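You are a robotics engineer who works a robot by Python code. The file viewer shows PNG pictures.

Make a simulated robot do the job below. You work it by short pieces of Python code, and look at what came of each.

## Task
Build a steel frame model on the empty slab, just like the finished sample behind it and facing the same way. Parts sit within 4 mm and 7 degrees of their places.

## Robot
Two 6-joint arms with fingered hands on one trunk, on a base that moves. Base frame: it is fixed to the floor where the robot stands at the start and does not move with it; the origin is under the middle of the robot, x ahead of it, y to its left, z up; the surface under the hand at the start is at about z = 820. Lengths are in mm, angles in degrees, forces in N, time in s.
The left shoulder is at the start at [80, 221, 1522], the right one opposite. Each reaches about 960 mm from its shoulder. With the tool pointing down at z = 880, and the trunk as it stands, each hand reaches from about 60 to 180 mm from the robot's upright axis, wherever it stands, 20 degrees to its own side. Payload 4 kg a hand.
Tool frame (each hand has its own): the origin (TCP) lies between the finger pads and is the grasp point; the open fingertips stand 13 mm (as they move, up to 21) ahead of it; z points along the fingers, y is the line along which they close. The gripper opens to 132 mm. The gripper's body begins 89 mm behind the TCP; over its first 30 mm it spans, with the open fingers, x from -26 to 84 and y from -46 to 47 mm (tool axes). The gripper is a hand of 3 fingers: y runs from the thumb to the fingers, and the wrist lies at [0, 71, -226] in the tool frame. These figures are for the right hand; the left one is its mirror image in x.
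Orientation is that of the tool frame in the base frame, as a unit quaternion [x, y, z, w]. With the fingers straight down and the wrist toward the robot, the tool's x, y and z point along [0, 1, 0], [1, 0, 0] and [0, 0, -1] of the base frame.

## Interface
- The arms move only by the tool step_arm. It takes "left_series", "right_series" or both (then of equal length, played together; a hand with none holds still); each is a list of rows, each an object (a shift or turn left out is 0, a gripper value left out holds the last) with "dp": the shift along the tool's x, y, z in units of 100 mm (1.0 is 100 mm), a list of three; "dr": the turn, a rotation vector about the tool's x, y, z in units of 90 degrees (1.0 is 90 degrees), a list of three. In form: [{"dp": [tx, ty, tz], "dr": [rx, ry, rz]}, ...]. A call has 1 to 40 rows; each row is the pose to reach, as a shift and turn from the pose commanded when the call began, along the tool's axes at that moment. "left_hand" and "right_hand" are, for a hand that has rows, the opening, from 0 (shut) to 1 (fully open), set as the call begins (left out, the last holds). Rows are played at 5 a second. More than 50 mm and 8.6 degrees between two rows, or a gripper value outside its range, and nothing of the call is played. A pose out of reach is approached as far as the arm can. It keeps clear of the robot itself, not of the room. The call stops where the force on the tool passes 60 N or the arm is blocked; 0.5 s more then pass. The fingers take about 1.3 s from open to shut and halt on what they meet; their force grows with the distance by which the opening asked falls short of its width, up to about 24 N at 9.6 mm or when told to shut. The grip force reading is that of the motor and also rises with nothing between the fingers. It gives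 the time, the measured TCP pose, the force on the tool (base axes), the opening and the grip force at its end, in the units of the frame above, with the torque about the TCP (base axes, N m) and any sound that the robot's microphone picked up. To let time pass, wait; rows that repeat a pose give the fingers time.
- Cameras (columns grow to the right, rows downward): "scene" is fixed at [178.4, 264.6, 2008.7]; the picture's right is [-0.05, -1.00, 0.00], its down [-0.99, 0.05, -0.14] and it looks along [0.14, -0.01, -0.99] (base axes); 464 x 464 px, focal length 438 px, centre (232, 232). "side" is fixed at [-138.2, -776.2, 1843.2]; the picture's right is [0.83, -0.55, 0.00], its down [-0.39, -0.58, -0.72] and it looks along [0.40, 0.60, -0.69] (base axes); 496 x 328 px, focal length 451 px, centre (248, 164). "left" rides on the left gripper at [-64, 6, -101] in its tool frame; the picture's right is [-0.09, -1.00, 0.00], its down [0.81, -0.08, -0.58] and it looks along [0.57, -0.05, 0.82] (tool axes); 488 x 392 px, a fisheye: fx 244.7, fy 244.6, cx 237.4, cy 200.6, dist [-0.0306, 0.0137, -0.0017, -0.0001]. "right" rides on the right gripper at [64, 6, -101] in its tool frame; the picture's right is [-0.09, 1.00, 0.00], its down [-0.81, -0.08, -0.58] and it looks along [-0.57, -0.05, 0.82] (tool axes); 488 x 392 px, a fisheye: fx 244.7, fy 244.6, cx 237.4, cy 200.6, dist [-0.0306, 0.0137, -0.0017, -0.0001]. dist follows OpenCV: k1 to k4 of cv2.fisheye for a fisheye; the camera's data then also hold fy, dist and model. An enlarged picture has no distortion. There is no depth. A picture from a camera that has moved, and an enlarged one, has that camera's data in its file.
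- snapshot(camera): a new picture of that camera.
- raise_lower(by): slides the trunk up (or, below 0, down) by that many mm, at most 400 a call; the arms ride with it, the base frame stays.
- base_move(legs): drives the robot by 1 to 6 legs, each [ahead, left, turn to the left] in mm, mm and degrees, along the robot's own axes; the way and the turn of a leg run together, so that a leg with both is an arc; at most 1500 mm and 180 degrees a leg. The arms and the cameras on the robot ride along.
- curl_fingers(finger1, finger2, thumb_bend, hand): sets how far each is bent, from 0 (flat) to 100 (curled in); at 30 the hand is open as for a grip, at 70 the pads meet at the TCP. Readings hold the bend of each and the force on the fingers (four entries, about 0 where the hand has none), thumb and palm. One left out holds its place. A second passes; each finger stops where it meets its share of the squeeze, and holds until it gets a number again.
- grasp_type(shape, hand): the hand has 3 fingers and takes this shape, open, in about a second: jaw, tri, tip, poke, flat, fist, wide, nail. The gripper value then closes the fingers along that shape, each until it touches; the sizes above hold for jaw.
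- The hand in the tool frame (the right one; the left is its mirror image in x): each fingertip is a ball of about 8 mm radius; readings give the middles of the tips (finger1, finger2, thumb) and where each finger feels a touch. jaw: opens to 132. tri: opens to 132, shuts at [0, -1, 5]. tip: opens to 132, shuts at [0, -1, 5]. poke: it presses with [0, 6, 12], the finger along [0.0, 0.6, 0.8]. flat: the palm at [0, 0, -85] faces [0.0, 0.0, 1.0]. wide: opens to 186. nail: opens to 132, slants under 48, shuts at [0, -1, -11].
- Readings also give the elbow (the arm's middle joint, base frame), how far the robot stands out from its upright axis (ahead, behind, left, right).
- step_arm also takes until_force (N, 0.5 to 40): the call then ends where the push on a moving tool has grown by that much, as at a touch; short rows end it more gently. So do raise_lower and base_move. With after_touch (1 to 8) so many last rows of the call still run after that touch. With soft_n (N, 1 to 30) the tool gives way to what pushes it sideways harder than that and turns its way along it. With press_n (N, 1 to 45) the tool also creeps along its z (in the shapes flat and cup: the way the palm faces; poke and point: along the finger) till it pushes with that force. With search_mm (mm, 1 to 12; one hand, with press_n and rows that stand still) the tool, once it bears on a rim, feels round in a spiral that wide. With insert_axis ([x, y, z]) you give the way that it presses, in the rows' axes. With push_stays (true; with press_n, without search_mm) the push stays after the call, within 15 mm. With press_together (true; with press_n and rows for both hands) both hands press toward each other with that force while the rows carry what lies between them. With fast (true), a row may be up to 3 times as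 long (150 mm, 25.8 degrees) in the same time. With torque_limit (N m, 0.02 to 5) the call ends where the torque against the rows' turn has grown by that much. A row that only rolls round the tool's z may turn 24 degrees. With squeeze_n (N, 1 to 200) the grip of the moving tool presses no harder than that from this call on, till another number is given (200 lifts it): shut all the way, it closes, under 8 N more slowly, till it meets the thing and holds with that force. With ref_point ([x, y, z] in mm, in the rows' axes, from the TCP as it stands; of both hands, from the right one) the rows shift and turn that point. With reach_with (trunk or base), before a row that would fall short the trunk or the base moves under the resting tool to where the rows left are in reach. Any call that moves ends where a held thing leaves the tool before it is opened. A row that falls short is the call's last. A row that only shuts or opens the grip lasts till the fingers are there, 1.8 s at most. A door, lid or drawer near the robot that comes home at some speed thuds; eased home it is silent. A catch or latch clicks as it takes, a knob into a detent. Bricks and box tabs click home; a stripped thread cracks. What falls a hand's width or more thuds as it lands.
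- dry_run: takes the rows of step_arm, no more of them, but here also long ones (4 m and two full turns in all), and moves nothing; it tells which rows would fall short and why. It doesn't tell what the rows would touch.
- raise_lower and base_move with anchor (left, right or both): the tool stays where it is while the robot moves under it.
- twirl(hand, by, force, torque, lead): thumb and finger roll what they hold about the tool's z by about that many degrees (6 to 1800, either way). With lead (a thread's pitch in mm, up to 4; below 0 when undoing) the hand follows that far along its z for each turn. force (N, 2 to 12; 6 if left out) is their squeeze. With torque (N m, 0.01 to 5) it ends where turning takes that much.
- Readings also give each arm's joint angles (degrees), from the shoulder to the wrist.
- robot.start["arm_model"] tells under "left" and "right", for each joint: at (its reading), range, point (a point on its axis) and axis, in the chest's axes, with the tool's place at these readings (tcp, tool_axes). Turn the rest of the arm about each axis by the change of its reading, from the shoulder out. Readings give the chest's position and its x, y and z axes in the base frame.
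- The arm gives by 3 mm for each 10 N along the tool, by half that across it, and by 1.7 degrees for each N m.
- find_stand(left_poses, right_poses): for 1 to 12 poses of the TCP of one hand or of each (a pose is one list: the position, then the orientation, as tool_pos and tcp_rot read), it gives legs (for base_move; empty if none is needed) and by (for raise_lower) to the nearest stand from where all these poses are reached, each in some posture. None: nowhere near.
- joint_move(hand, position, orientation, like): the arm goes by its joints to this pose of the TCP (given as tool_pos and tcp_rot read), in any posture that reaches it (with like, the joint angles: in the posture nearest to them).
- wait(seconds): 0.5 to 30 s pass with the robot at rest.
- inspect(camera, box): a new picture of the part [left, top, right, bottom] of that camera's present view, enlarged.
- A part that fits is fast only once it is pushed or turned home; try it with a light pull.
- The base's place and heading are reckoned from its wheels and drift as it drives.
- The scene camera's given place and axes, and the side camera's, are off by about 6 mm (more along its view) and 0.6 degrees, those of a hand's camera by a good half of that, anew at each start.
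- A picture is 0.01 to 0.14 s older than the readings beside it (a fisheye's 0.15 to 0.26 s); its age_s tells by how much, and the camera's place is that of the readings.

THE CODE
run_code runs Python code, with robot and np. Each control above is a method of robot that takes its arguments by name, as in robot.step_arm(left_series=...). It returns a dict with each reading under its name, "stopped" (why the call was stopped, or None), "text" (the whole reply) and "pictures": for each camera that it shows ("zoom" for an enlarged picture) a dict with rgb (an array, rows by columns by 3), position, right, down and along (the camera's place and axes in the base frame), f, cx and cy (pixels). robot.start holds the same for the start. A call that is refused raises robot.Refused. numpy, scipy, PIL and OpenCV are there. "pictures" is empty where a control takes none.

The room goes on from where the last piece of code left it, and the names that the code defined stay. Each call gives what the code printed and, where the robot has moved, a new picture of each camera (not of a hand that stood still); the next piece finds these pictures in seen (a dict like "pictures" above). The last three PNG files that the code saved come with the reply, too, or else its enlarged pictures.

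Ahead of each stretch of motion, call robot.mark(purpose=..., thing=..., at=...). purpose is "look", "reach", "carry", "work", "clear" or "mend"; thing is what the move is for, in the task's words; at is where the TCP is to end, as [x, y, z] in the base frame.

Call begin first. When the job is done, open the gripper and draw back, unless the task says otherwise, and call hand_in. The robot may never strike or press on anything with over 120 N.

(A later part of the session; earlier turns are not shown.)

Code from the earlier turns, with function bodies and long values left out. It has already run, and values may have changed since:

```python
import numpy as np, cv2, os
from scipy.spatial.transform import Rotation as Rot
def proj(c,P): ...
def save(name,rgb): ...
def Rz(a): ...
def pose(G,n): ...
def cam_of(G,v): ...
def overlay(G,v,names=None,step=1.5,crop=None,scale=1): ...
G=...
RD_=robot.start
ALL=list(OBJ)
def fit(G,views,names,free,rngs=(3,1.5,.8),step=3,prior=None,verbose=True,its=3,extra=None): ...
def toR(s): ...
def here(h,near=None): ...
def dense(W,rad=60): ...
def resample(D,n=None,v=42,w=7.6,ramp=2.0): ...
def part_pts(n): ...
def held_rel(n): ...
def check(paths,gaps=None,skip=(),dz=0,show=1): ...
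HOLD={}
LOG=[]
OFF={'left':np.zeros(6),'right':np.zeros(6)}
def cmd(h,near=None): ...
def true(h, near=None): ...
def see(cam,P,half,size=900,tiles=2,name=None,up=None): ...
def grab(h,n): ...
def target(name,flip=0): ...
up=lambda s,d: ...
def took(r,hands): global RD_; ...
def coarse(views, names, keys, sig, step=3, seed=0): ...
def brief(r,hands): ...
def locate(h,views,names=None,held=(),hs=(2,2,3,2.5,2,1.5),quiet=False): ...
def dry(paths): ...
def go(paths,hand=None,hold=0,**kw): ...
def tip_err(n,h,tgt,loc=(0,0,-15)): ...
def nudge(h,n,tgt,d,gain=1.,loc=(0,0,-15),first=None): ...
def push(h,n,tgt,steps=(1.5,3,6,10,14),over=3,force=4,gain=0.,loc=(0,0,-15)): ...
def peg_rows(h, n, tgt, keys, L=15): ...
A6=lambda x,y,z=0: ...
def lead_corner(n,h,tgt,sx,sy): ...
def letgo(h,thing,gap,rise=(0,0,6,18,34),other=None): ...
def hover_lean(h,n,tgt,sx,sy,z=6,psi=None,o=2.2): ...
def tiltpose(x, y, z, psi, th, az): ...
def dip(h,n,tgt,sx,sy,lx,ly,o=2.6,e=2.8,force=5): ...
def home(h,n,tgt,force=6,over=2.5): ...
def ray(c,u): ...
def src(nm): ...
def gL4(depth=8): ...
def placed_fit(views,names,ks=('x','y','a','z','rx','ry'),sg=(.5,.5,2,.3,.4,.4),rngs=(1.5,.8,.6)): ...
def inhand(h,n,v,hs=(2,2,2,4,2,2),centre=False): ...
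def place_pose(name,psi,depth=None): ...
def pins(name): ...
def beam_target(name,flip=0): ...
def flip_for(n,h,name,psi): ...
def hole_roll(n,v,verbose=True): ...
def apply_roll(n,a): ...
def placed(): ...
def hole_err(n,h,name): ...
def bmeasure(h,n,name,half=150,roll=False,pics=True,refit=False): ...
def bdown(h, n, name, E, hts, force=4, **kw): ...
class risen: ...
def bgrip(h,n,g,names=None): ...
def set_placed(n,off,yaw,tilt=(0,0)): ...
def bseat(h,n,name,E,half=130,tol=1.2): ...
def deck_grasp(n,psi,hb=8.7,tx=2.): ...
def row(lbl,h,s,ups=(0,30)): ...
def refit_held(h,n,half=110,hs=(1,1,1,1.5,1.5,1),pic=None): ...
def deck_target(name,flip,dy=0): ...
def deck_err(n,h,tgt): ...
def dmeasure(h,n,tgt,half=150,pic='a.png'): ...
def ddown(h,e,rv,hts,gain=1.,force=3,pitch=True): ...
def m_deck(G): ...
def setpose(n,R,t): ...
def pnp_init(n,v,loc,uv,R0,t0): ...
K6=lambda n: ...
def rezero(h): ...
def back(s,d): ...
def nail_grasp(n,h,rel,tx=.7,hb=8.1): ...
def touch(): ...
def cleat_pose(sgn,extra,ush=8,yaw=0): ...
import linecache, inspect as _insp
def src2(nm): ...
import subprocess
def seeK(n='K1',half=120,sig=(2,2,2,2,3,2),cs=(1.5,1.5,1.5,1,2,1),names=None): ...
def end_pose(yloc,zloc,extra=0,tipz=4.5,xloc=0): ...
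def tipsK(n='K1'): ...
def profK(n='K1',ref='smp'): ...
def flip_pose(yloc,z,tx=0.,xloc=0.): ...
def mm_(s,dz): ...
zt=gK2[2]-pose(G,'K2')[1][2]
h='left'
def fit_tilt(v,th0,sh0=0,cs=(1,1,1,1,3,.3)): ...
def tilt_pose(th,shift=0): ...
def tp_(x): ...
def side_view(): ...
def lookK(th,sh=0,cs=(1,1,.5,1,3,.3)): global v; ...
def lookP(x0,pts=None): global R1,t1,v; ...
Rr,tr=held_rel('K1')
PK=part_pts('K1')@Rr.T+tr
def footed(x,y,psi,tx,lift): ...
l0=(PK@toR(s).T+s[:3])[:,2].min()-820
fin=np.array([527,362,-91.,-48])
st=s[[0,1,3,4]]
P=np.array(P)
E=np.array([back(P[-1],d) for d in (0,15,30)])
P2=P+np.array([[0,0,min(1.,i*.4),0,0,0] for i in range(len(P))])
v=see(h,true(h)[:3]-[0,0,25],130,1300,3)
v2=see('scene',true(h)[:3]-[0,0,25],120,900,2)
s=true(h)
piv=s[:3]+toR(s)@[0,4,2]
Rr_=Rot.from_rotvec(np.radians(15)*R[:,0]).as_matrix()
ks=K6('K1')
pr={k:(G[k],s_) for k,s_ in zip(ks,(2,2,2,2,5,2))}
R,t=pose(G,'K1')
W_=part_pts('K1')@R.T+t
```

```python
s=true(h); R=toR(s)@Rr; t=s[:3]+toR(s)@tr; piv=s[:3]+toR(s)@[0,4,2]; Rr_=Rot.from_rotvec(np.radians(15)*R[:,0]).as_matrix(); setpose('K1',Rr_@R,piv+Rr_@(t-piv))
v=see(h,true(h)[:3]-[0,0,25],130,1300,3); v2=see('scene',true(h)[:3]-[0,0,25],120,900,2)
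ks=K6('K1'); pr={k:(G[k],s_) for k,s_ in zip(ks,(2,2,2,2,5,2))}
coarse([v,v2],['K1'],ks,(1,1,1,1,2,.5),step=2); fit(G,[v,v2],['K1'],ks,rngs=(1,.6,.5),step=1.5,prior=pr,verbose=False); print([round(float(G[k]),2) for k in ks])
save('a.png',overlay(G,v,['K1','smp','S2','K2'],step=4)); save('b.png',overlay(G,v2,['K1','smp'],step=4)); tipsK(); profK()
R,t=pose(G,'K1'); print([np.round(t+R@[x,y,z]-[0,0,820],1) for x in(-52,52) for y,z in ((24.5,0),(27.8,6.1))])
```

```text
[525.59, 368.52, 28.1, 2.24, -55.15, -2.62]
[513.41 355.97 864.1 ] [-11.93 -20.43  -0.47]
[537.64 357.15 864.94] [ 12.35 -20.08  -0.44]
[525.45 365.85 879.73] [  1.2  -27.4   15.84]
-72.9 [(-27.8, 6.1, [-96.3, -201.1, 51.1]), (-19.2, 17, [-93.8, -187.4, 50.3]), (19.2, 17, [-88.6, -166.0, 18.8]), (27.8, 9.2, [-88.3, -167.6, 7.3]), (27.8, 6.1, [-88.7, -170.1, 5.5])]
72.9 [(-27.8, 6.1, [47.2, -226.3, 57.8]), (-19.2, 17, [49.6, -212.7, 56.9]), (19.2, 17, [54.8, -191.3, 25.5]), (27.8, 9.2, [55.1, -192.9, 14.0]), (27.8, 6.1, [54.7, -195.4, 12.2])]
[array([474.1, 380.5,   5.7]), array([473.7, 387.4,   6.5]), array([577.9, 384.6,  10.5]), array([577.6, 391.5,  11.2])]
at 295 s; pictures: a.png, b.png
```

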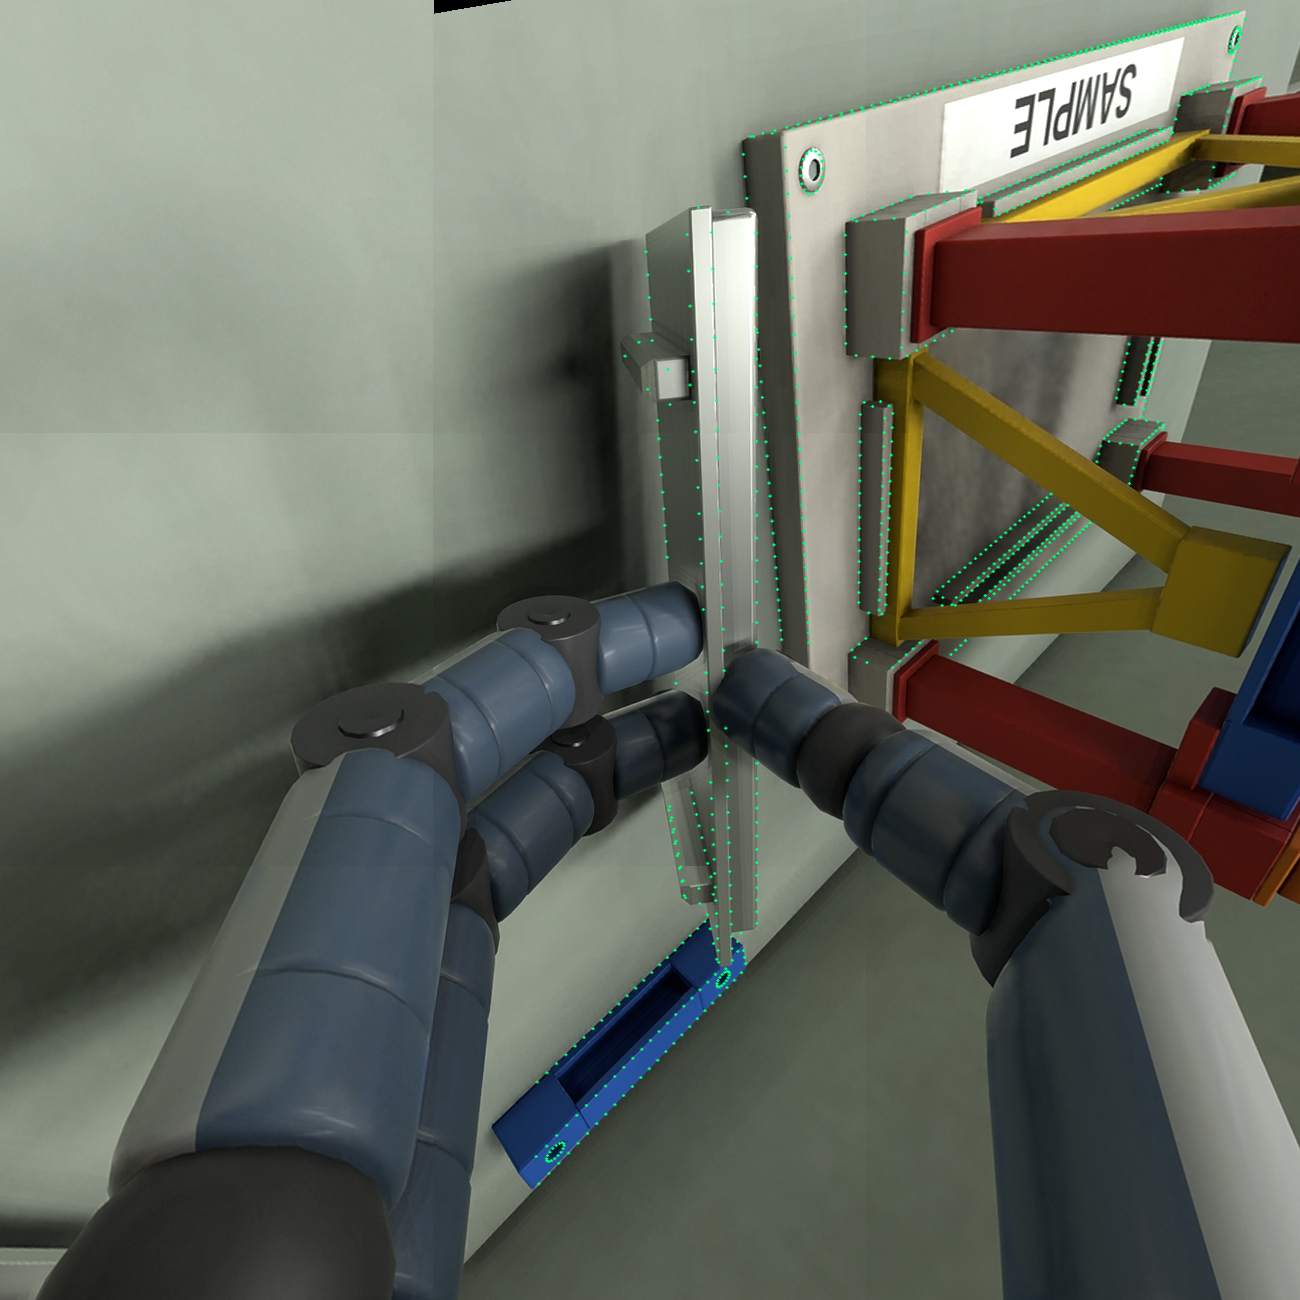

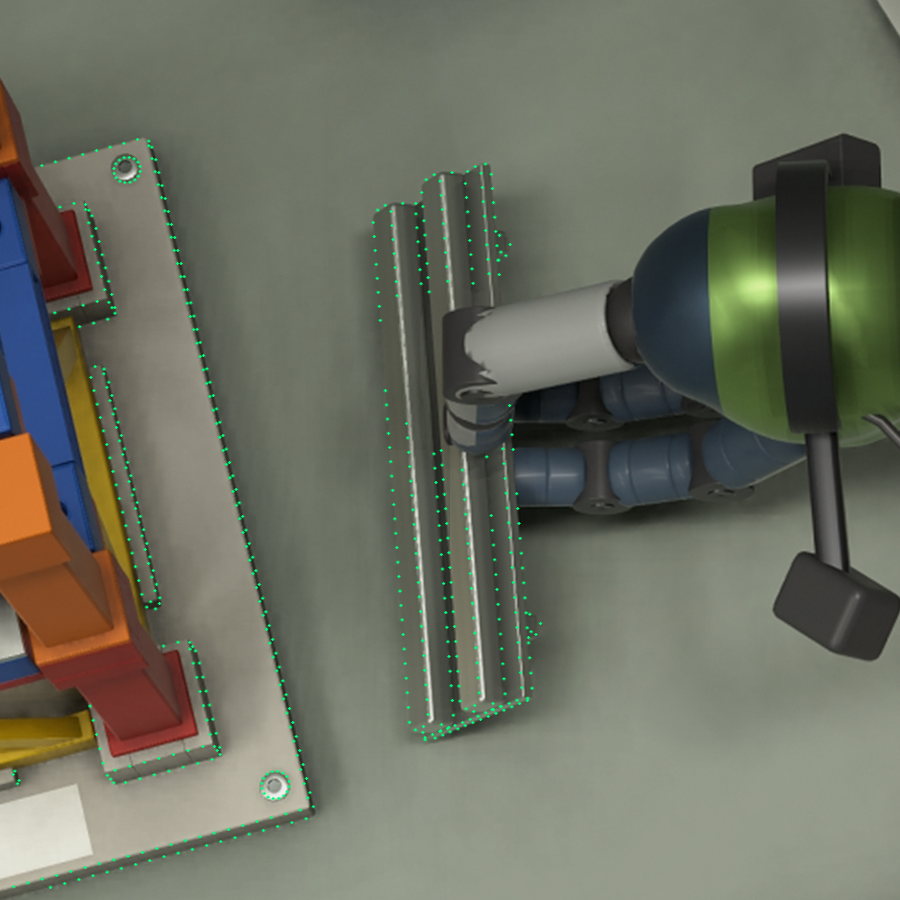

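```python
s=true(h); fb=np.array([0,20,4.7]); R,t=pose(G,'K1'); pv=t+R@[0,24.5,0]; pv[2]=820; out=-Rz(G['K1.a'])[:,1]; pv+=out*2
A=np.array([s+np.r_[out*o,0,0,0]-[0,0,d,0,0,0] for o,d in((.5,2.5),(1.2,5),(1.8,7),(2,8))])
def byfinger(o,z,tx,psi=None):
    e=s.copy(); e[4]=tx; e[5]=0; e[3]=s[3] if psi is None else psi; e[:3]=pv+out*o+[0,0,z]-toR(e)@fb; return e
print('start',(A[-1][:3]+toR(A[-1])@fb-pv)@out,(A[-1][:3]+toR(A[-1])@fb-pv)[2])
B=np.array([byfinger(*x) for x in((32,31,-47.5),(37,27.5,-46),(43,22,-43),(49,17,-39),(55,14.5,-35),(62,14.5,-32),(68,19,-28),(70,29,-22),(66,41,-15,-90),(52,52,-8,-89),(34,56,-2,-88),(24,56,.7,-87.8))])
check({h:np.r_[A[-1:],B]},{h:24},skip=('K1',),show=1); dry({h:np.r_[A,B]+OFF[h]})
```

```text
start 30.30768318062823 31.46243342133903
Traceback (most recent call last):
  File "code220", line 7, in <module>
    check({h:np.r_[A[-1:],B]},{h:24},skip=('K1',),show=1); dry({h:np.r_[A,B]+OFF[h]})
    ~~~~~^^^^^^^^^^^^^^^^^^^^^^^^^^^^^^^^^^^^^^^^^^^^^^^^
TypeError: 'numpy.ndarray' object is not callable
at 295 s; pictures: none, as the robot has not moved
```

```python
PA,PB=A.copy(),B.copy()
print(subprocess.run(r"cd /workdir/runs/start0; grep -n -E '^(def (A|B|out|fb|pv|piv|E|Q)\(|(A|B|out|fb|pv|piv|E|Q) ?=)' lib*.py | head",shell=True,capture_output=True,text=True).stdout)
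import types
names=set()
for k,fn in list(globals().items()):
    if isinstance(fn,types.FunctionType) and fn.__globals__ is globals():
        def walk(co):
            s=set(co.co_names)
            for c_ in co.co_consts:
                if isinstance(c_,types.CodeType): s|=walk(c_)
            return s
        u=walk(fn.__code__)&{'A','B','out','fb','pv','piv','E','Q','W_','P2','cam','loc','uv','f','arc','w','e','d','g','tr','st','fin'}
        if u: print(k,u)
```

```text
lib.py:2:def B(x0,x1,y0,y1,z0,z1,R=None,c=None,kind='b'):

CY {'B'}
CI {'B'}
ring {'B'}
m_col {'B'}
m_beam {'B'}
m_deck {'B'}
m_brace {'B'}
m_slab {'B'}
m_rack {'B'}
byfinger {'fb', 'out', 'pv'}
at 295 s; pictures: none, as the robot has not moved
```

```python
txt=open('/workdir/runs/start0/lib.py').read().split('\n'); blk=[txt[1]]
for l in txt[2:]:
    if l.startswith((' ','\t')): blk.append(l)
    else: break
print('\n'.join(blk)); exec('\n'.join(blk),globals())
check({h:np.r_[PA[-1:],PB]},{h:24},skip=('K1',),show=1); dry({h:np.r_[PA,PB]+OFF[h]})
```

```text
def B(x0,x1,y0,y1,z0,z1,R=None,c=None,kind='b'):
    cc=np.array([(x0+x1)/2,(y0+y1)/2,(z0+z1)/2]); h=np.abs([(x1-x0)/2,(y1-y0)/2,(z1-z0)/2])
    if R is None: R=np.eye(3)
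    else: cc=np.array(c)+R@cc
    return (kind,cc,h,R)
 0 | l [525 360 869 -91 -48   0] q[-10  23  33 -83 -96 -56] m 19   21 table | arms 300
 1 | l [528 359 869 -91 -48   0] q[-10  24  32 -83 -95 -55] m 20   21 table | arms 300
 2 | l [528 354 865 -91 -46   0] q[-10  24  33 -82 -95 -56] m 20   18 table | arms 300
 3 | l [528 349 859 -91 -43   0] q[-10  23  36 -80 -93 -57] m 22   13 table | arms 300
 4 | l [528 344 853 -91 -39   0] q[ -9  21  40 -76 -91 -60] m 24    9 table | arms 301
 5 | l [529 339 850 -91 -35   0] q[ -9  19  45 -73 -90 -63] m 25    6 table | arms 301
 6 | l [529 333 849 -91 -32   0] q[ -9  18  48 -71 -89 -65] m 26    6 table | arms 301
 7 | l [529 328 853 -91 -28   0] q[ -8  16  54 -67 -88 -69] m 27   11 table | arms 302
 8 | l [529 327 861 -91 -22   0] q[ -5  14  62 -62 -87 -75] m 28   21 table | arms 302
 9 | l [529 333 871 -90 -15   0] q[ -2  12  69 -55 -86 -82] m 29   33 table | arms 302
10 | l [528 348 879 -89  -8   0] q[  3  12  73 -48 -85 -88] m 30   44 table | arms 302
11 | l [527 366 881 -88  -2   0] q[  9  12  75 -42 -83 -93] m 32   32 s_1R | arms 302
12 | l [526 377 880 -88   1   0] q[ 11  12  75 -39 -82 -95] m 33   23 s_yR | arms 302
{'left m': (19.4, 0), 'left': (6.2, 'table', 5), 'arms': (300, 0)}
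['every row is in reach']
at 295 s; pictures: scene, side
```

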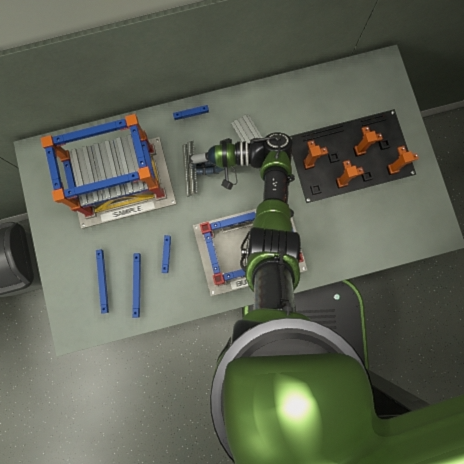

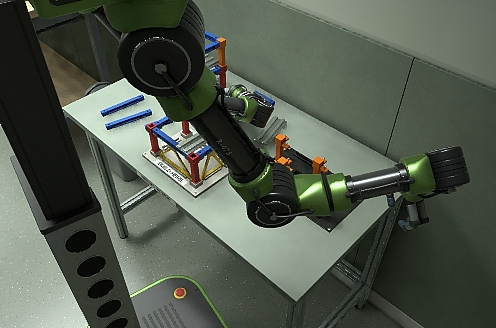

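```python
robot.mark(purpose='mend',thing='fallen deck panel',at=[float(x) for x in PB[6][:3]])
r=go({h:PA+OFF[h]},until_force=4); touch()
sh=cmd(h)-(PA[-1]+OFF[h]); print(sh)
PB[6]=byfinger(68,16,-29)
r=go({h:PB[:7]+OFF[h]},hand={h:24/186}); touch()
v=see(h,pv+out*28+[0,0,10],130,1300,3); save('a.png',v['rgb'])
v2=see('scene',pv+out*28+[0,0,10],120,900,2); save('b.png',v2['rgb'])
```

```text
t296.7 left [524.26 360.66 869.01 -91.57 -47.99  -0.34] F [-0.4, 0.3, -1.6] M [-0.02, 0.05, 0.01] gap 8.6 ff [4.1, 4.6, 0.0, 0.1, 10.8, 0.0] tips [[-12.1, 12.7, 4.0], [12.6, 12.4, 4.9], [0.4, -4.8, 1.5]] q [-9.7, 23.2, 0.0, 32.9, -83.7, -95.9, -55.7] chest [3.3, -1.2, 1520.9]
['left_touch: [[-11.2, 7.1, 5.5], [11.3, 5.3, 5.6], [-0.1, 0.4, 3.6]]']
[ 0.  0.  0. -0.  0. -0.]
t298.6 left [531.94 327.86 853.05 -91.2  -29.45  -0.05] F [0.0, 0.1, 0.0] M [0.02, -0.02, 0.01] gap 23.9 ff [0.0, 0.1, 0.0, 0.0, 0.1, 0.1] tips [[-11.2, 20.2, 3.6], [12.0, 19.8, 5.3], [0.1, -20.7, 5.2]] q [-8.4, 16.9, 0.0, 51.9, -68.4, -89.0, -67.6] chest [3.8, -1.6, 1520.5]
[]
at 299 s; pictures: scene, left, side, a.png, b.png
```

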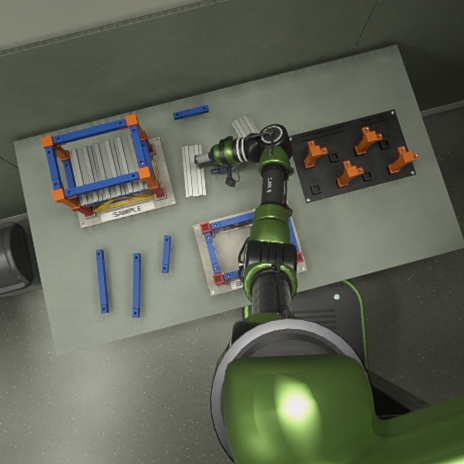

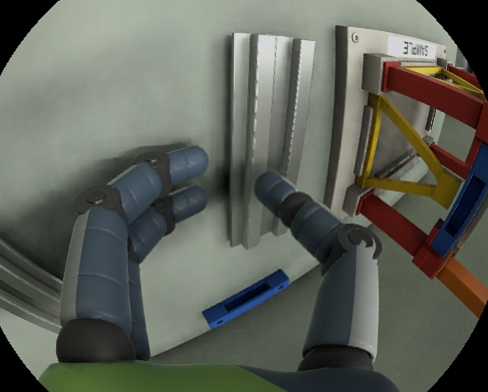

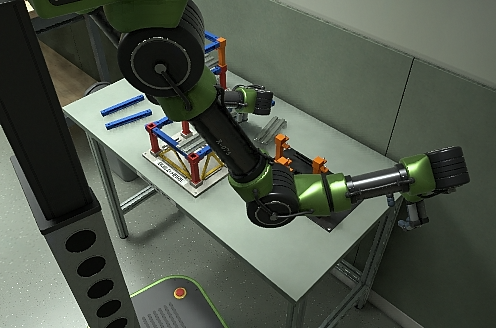

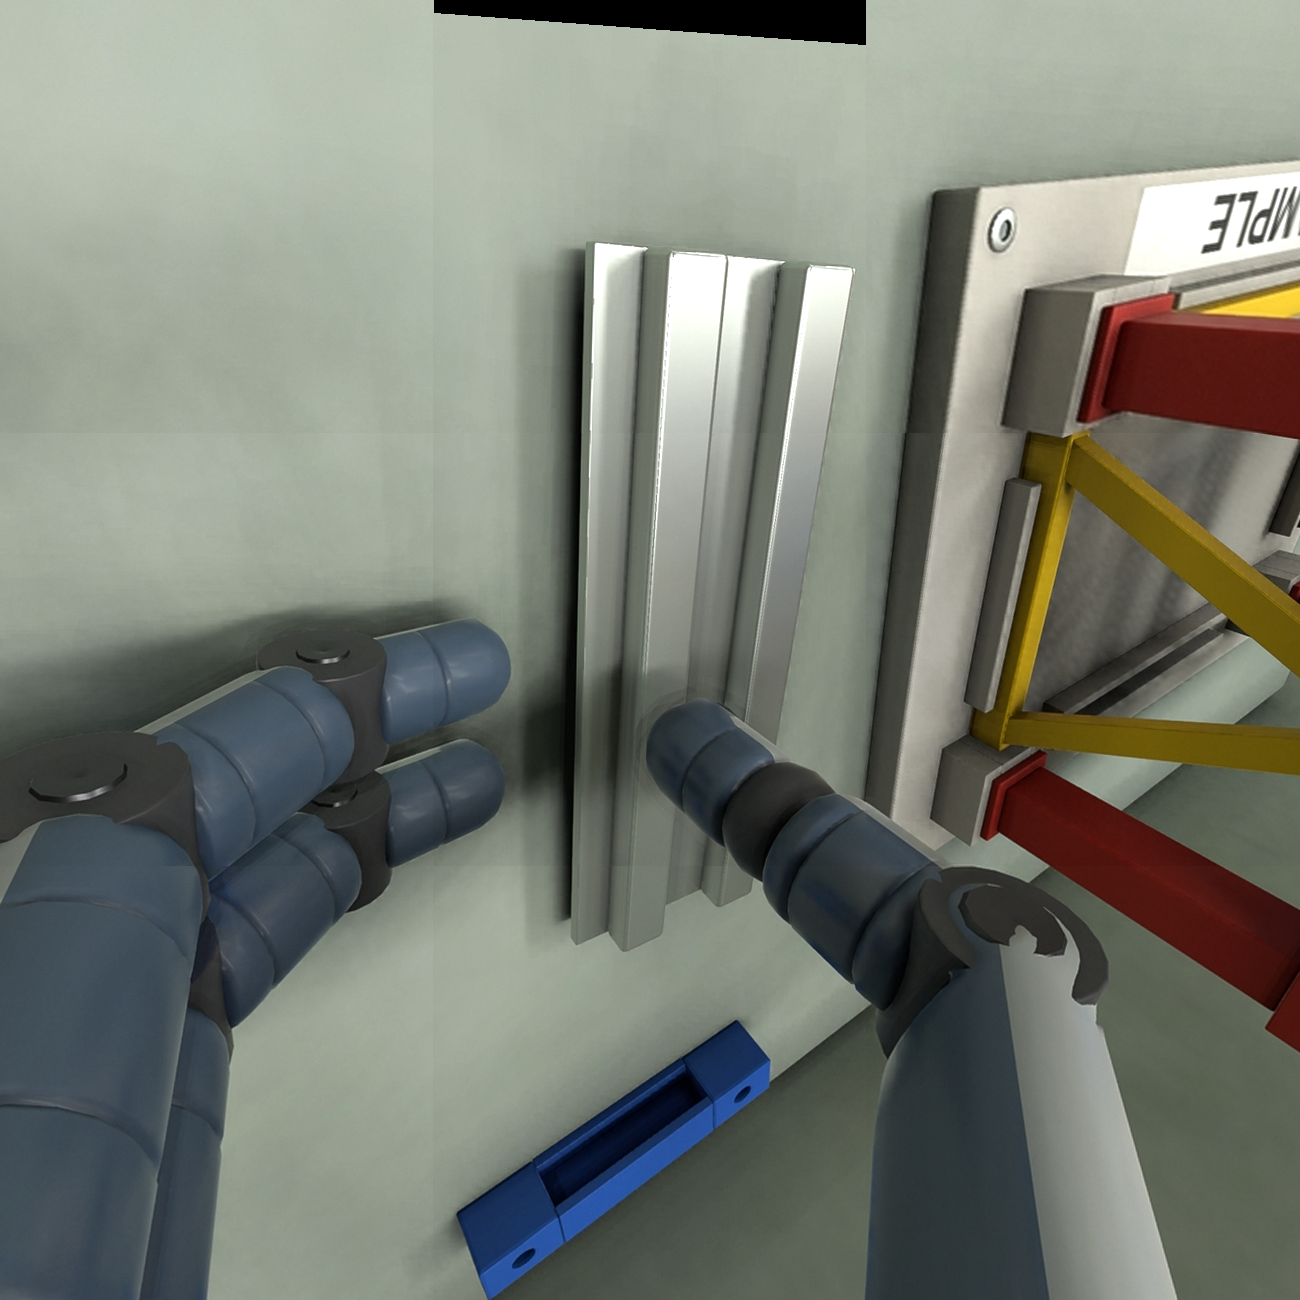

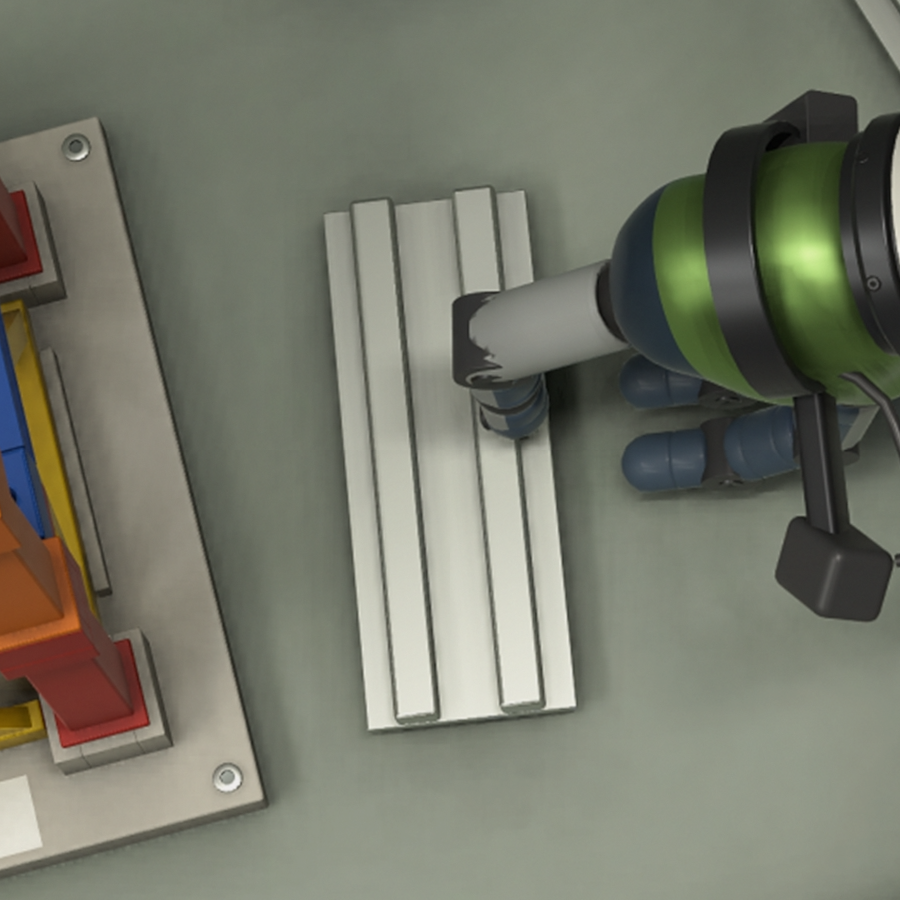

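```python
locate(h,[v],names=['smp','S2','K2']+[x for x in ALL if x[:2]=='s_'])
setpose('K1',Rz(0.5),np.array([526,368,820.06])); ks=['K1.x','K1.y','K1.a']; coarse([v,v2],['K1'],ks,(3,5,2),step=2); fit(G,[v,v2],['K1'],ks,rngs=(1,.6,.5),step=1.5,verbose=False); print([round(float(G[k]),2) for k in K6('K1')])
save('a.png',overlay(G,v,['K1','smp','S2'],step=4))
keys=[k for k in linecache.cache if str(k).startswith('code')]
print(len(keys),keys[-3:])
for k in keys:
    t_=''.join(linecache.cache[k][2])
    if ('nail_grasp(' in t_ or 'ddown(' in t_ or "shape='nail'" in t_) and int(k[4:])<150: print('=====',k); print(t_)
```

```text
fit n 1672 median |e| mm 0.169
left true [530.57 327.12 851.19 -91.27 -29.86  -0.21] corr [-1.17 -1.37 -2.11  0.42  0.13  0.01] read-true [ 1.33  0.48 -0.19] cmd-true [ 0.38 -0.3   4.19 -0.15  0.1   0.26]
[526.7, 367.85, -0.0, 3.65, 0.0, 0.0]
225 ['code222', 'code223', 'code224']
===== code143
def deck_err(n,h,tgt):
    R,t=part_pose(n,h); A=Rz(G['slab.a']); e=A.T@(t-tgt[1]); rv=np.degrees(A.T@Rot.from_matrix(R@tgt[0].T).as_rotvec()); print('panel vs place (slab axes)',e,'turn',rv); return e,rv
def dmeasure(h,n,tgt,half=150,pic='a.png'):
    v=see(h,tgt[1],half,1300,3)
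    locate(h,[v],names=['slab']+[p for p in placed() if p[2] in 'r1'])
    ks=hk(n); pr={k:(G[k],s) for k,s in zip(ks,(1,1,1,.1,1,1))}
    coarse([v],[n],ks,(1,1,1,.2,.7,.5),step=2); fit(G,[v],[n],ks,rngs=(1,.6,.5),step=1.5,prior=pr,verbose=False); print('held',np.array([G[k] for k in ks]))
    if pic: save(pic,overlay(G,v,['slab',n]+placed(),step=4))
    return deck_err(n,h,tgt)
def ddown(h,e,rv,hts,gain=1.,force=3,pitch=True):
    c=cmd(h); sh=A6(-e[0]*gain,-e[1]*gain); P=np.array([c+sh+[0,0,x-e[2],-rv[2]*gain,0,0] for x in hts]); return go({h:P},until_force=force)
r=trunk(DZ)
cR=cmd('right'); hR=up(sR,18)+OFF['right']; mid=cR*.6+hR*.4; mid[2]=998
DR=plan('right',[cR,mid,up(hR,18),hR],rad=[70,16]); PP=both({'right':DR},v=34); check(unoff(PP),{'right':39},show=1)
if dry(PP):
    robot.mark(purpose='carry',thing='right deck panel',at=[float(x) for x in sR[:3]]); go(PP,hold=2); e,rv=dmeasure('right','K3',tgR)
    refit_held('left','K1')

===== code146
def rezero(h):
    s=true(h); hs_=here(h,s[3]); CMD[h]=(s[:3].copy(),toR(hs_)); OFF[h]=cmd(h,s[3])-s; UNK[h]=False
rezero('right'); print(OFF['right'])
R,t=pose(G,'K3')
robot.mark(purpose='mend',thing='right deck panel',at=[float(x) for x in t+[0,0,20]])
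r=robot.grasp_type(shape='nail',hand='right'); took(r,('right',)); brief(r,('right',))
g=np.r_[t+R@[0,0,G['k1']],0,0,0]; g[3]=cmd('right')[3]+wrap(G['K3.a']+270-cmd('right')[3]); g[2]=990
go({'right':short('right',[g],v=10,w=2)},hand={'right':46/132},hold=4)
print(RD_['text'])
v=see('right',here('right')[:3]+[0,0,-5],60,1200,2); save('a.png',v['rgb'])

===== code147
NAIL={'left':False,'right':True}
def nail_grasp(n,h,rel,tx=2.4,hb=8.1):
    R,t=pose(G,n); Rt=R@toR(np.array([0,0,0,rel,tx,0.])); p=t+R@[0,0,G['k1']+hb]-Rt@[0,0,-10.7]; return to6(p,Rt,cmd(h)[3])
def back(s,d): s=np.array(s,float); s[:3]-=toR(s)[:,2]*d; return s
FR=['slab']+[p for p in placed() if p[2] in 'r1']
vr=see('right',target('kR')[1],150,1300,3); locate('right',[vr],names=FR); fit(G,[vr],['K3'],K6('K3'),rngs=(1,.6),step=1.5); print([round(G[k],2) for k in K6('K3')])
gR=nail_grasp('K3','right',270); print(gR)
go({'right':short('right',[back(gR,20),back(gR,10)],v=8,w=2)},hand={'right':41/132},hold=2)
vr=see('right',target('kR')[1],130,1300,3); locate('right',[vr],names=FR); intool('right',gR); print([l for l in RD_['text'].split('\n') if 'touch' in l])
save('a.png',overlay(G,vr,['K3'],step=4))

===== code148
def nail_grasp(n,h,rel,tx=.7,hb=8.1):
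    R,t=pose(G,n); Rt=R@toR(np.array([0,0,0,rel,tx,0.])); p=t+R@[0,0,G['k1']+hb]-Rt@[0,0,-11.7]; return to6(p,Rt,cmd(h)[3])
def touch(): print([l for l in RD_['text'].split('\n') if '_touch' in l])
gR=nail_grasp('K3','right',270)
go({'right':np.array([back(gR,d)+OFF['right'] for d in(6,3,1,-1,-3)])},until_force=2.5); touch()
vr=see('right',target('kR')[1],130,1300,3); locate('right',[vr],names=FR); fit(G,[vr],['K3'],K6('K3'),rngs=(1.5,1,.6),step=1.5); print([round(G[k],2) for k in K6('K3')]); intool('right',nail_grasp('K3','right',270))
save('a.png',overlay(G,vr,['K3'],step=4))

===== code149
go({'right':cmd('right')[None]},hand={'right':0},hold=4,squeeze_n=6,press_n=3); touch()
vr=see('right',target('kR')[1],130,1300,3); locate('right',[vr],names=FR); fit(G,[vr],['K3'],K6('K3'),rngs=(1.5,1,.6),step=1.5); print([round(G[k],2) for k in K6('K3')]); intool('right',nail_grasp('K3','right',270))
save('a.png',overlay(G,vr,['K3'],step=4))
at 299 s; pictures: a.png
```

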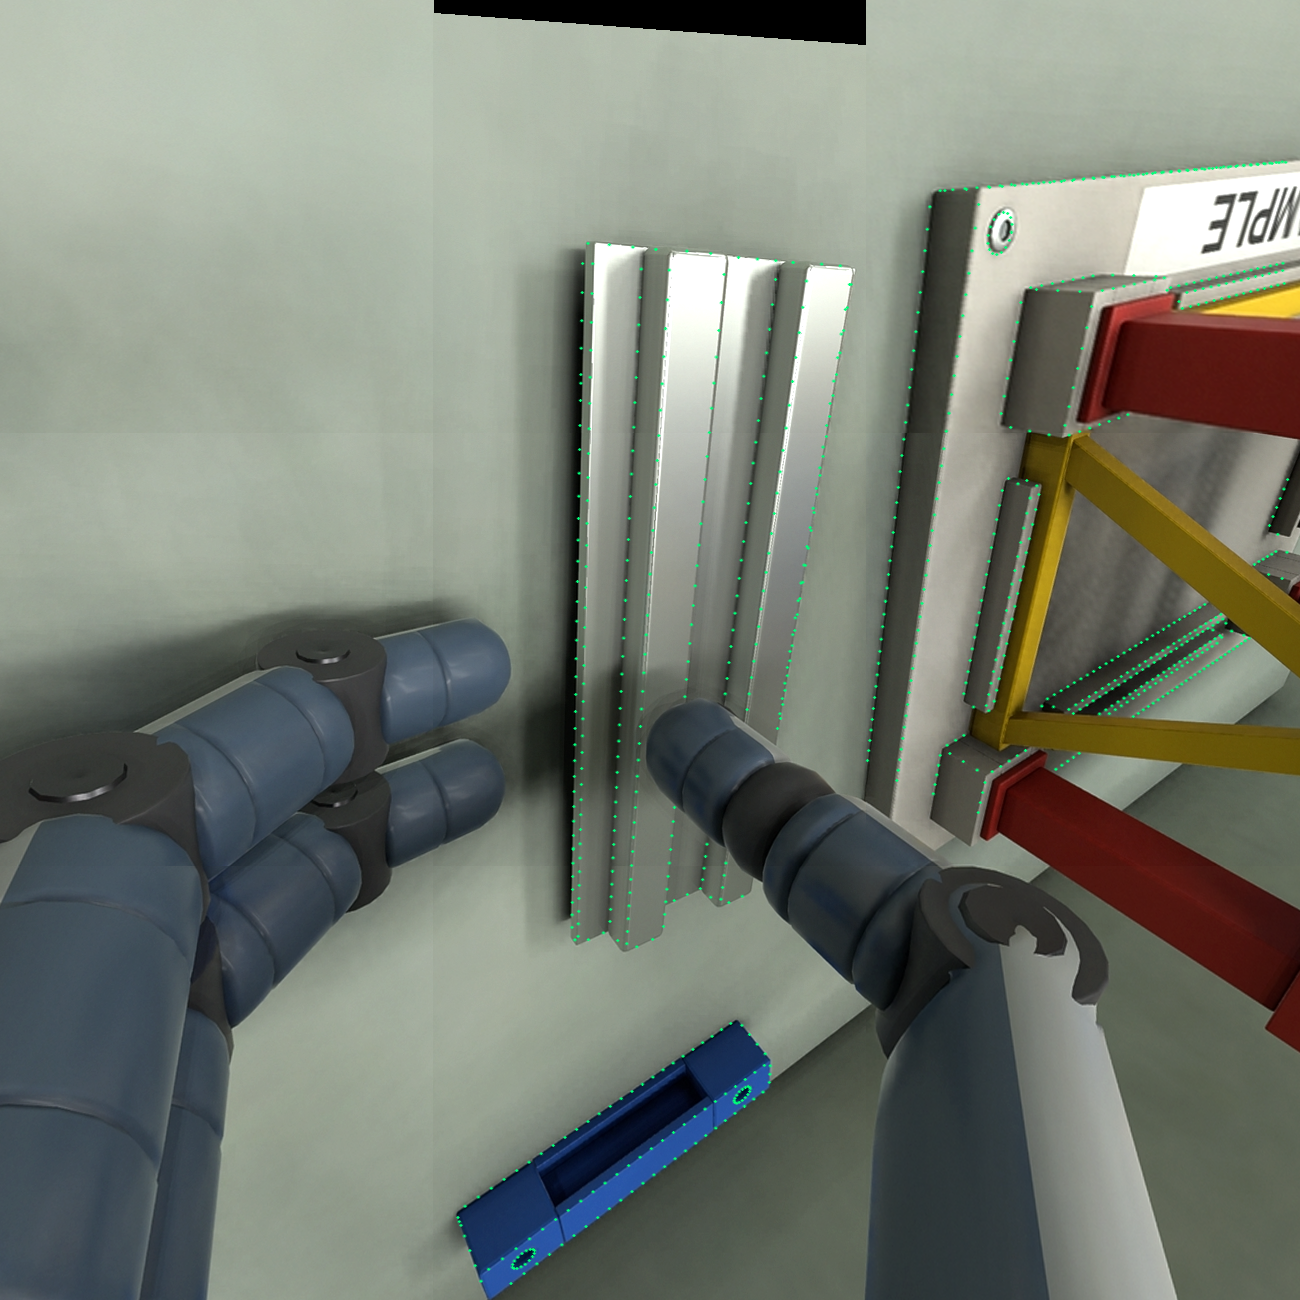

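```python
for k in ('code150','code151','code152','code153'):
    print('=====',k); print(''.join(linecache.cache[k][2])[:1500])
for r_ in LOG:
    if r_['right_shape']=='nail' and r_['time']<226: print(r_['time'],r_['right_tool_pos'],r_['right_force'],r_['right_finger_gap'],r_['right_finger forces'],r_['right_fingertips'],[l for l in r_['text'].split('\n') if 'right_touch' in l])
print([ (n,np.round(pose(G,n)[1],1),round(G[n+'.a'],2)) for n in placed()])
for nm in('kR','kM','kL'): print(nm,Rz(G['slab.a']).T@(target(nm)[1]-pose(G,'slab')[1]))
print(Rz(G['slab.a']).T@(pose(G,'p_kR')[1]-pose(G,'slab')[1]))
```

```text
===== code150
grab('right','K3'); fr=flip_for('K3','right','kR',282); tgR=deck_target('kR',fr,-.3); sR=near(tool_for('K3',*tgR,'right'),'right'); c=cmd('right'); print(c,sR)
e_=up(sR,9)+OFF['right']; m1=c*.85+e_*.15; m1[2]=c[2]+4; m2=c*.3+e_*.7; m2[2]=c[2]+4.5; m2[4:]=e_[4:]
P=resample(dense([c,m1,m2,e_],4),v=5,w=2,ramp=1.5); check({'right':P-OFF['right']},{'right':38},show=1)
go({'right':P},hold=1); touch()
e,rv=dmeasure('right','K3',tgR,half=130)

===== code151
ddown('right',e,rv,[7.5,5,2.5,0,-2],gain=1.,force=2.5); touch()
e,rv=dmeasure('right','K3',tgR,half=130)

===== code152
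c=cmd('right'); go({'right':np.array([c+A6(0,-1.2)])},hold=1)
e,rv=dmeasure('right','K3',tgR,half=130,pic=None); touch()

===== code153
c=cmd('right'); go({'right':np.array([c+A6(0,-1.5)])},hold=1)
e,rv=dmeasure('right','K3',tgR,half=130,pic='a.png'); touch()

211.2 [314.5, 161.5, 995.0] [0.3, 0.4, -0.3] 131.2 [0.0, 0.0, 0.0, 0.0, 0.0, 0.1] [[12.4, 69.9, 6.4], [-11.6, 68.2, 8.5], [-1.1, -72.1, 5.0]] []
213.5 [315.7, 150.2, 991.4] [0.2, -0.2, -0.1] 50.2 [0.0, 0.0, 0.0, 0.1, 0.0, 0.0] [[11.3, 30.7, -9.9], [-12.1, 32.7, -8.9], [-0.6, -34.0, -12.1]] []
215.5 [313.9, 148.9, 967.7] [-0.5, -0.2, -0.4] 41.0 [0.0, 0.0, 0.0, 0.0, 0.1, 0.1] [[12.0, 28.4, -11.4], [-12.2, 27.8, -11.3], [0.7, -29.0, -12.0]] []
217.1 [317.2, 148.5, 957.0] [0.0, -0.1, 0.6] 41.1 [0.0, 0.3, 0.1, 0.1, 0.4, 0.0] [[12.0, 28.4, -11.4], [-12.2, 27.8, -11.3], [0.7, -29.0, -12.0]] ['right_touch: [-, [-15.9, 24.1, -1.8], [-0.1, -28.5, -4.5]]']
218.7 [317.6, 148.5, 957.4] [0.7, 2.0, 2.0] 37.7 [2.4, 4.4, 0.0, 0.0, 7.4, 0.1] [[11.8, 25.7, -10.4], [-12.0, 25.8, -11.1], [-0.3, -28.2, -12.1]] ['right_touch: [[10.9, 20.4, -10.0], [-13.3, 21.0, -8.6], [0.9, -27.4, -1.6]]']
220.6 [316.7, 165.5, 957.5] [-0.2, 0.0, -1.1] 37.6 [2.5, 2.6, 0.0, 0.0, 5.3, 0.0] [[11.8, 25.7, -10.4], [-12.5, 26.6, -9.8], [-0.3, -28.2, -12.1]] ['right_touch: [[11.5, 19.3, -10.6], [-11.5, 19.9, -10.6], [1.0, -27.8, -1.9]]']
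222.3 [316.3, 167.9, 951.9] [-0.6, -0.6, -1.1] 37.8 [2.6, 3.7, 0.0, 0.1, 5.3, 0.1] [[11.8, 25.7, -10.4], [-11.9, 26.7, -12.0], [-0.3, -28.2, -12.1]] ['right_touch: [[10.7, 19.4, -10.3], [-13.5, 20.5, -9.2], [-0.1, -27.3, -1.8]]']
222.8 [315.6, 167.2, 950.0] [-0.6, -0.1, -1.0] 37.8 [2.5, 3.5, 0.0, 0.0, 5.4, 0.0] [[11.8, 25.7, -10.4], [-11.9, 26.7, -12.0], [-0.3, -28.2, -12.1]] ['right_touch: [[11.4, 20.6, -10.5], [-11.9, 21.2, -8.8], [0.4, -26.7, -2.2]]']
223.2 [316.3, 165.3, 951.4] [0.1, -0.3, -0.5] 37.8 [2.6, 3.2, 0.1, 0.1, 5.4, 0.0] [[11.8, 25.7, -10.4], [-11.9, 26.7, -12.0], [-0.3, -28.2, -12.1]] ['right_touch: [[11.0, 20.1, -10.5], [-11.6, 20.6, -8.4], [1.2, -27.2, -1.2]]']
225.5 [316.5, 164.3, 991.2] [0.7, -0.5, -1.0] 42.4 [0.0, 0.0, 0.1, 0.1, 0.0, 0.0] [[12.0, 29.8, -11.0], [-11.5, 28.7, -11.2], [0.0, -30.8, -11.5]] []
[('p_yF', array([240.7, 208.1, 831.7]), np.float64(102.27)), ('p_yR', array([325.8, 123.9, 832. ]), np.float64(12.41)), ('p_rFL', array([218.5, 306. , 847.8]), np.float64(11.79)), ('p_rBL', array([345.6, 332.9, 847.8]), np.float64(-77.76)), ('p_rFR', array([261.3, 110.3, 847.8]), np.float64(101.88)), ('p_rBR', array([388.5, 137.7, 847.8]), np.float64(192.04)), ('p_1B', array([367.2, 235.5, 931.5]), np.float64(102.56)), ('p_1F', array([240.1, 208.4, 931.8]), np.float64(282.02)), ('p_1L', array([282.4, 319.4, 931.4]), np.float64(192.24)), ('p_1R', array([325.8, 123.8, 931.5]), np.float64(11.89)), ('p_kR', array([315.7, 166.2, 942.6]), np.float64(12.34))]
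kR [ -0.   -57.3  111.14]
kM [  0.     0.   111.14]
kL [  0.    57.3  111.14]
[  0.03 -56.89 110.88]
at 299 s; pictures: none, as the robot has not moved
```

```python
sR_=here('right'); va=see('right',sR_[:3]+[0,0,25],75,1000,2); vb=see('side',sR_[:3]+[0,0,25],75,900,1)
def mark_(v,pts):
    im=v['rgb'].copy(); c=cam_of(G,v)
    for p in pts:
        u=proj(c,(sR_[:3]+toR(sR_)@np.array(p,float))[None])[0]; cv2.circle(im,(int(u[0]),int(u[1])),4,(255,0,0),-1)
    return im
pts=RD_['right_fingertips']
grid=[(20,y,z) for y in range(30,71,10) for z in range(-60,1,10)]+[(8,-y,z) for y in range(30,71,10) for z in range(-60,1,10)]
save('a.png',mark_(va,pts+grid)); save('b.png',mark_(vb,pts)); print(sR_,pts)
```

```text
[ 541.56 -401.64 1011.34 -103.05   -0.32   -0.28] [[12.0, 29.8, -11.0], [-11.5, 28.7, -11.2], [0.0, -30.8, -11.5]]
at 299 s; pictures: a.png, b.png
```

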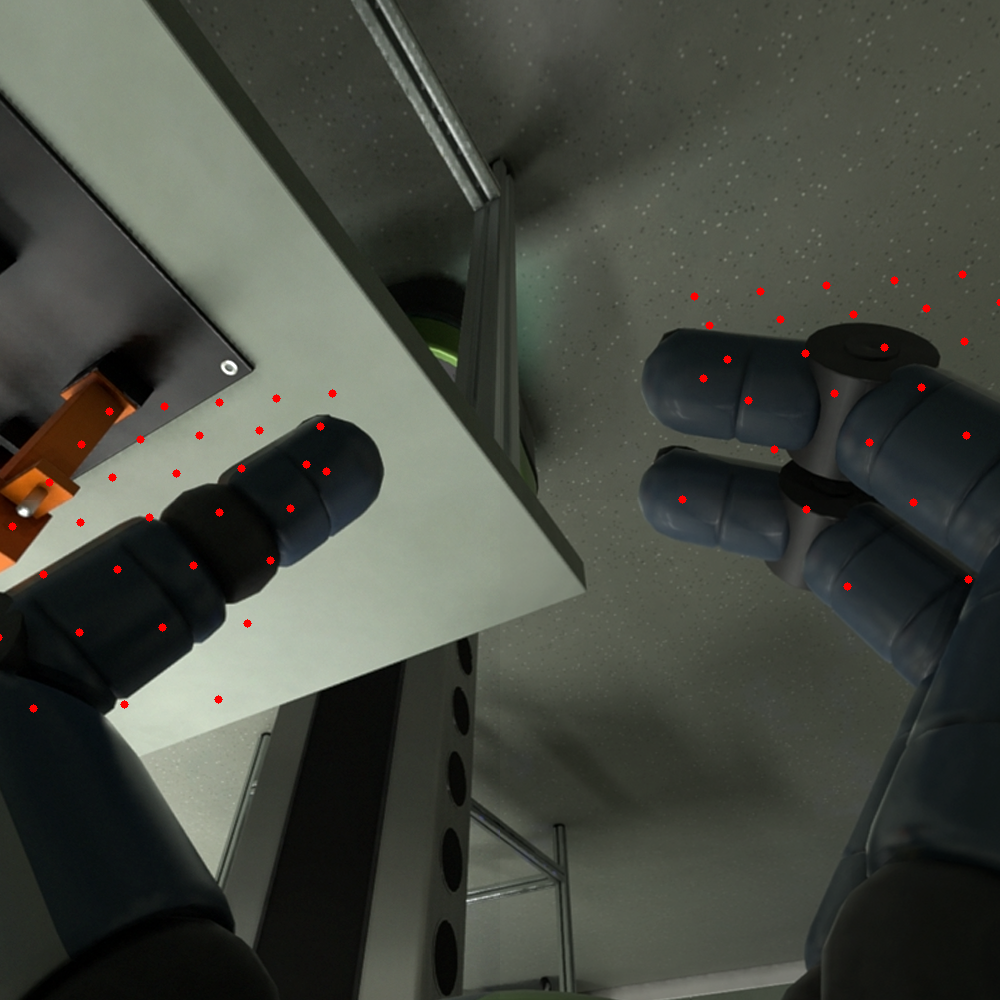

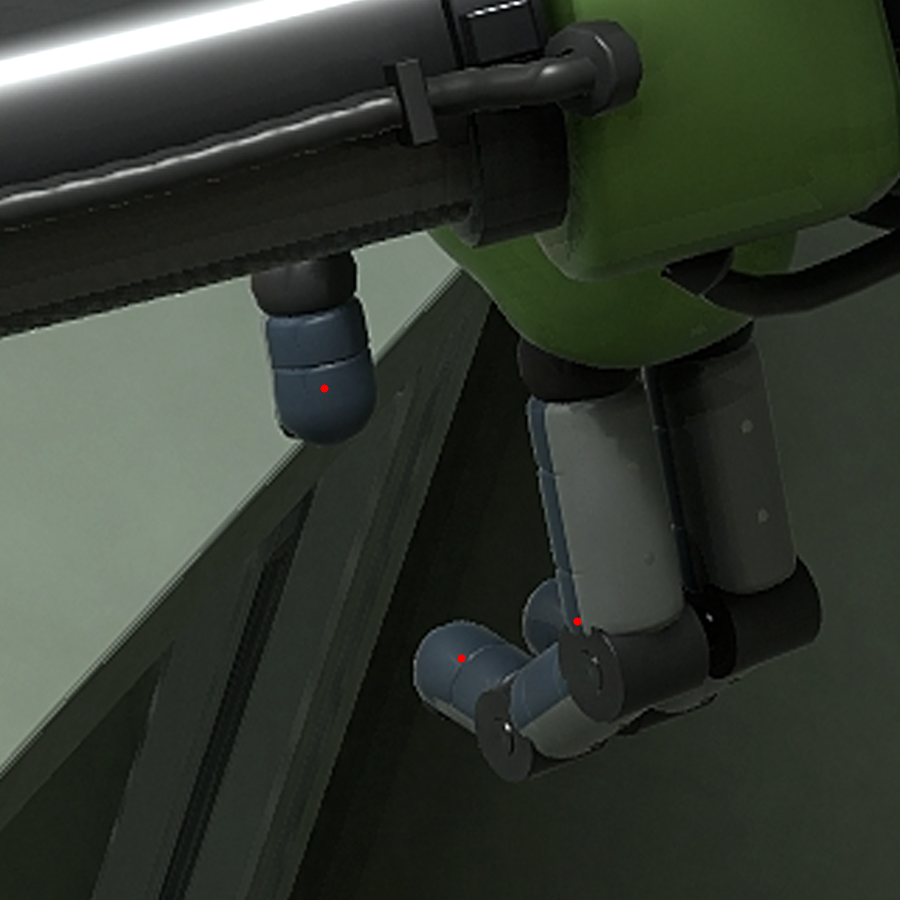

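```python
h='left'; g=nail_grasp('K1',h,270); s=true(h); hv=up(g,35); print(g)
mid=s*.6+hv*.4; mid[2]=868; mid[:2]=s[:2]+(hv-s)[:2]*.2
P=resample(dense([s,up(s,6)+[0,-1,0,0,2,0],mid,hv],12),v=14,w=6,ramp=1.5); check({h:P},{h:24},show=1); check({h:hv[None]},{h:132})
tM=deck_target('kM',0,0)[1]
print([[mm_([tM[0],tM[1],tM[2]+zt+d,282.2,tx,0],65) for d in (0,15,30)] for tx in(.7,4.2)])
if dry({h:P+OFF[h]}):
    robot.mark(purpose='reach',thing='middle deck panel',at=[float(x) for x in g[:3]])
    r=go({h:P+OFF[h]})
    r=robot.grasp_type(shape='nail',hand=h); took(r,(h,)); brief(r,(h,))
    NEAR=['smp','S2','K2']+[x for x in ALL if x[:2]=='s_']
    def seeDeck(n,names,half=120):
        global v
        v=see(h,pose(G,n)[1],half,1300,3); locate(h,[v],names=names)
        ks=[n+'.x',n+'.y',n+'.a']; coarse([v],[n],ks,(.7,.7,.5),step=2); fit(G,[v],[n],ks,rngs=(1,.6,.5),step=1.5,verbose=False); print([round(float(G[k]),2) for k in K6(n)])
        save('a.png',overlay(G,v,[n],step=4))
    seeDeck('K1',NEAR)
```

```text
[526.71 367.71 825.69 -86.35   0.7   -0.  ]
 0 | l [531 327 855 -91 -28   0] q[ -8  16  54 -67 -89 -70] m 26   14 table | arms 302
 1 | l [530 330 862 -90 -23   0] q[ -5  14  61 -63 -88 -75] m 27   22 K1 | arms 302
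 2 | l [530 336 867 -89 -17   0] q[ -2  13  66 -57 -87 -79] m 28   25 K1 | arms 302
 3 | l [529 345 866 -88 -12   0] q[  1  13  68 -52 -85 -83] m 30   21 K1 | arms 302
 4 | l [528 355 863 -87  -6   0] q[  5  13  70 -47 -83 -86] m 32   15 K1 | arms 302
 5 | l [527 364 861 -87  -1   0] q[  9  13  70 -41 -81 -90] m 34   12 K1 | arms 302
 6 | l [527 368 861 -86   1   0] q[ 10  13  70 -40 -81 -91] m 34   11 K1 | arms 302
{'left m': (26.1, 0), 'left': (11.0, 'K1', 6), 'arms': (302, 0)}
 0 | l [527 368 861 -86   1   0] q[ 10  13  70 -40 -81 -91] m 34   15 s_yR | arms 302
{'left m': (34.1, 0), 'left': (15.2, 's_yR', 0), 'arms': (302, 0)}
[[np.float64(9.1), np.float64(7.1), np.float64(5.1)], [np.float64(11.8), np.float64(9.7), np.float64(7.7)]]
['every row is in reach']
t300.4 left [525.63 368.35 859.69 -86.53   0.83   0.41] F [0.7, -0.7, 0.4] M [-0.01, 0.0, 0.03] gap 23.9 ff [0.0, 0.0, 0.0, 0.1, 0.1, 0.0] tips [[-11.2, 20.2, 3.6], [12.0, 19.8, 5.3], [0.1, -20.7, 5.2]] q [10.2, 12.4, 0.0, 71.3, -39.5, -80.5, -90.8] chest [5.0, 0.1, 1521.5]
t301.3 left [525.68 368.34 859.83 -86.46   0.83   0.45] F [-0.2, 0.0, -0.8] M [-0.04, -0.03, 0.03] gap 132.0 ff [0.1, 0.0, 0.0, 0.1, 0.1, 0.0] tips [[-11.6, 71.7, 6.1], [11.8, 71.5, 6.2], [0.0, -73.9, 5.4]] q [10.2, 12.4, 0.0, 71.3, -39.5, -80.6, -90.8] chest [4.9, -0.1, 1521.5]
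fit n 492 median |e| mm 0.105
left true [525.69 367.49 860.02 -86.39   0.78   0.51] corr [-0.08 -1.01  0.12  0.05 -0.06  0.07] read-true [ 0.81  0.71 -0.92] cmd-true [ 1.41 -0.07  4.86 -0.11  0.01 -0.24]
[526.82, 367.27, -0.0, 3.41, 0.0, 0.0]
at 301 s; pictures: scene, left, side, a.png
```

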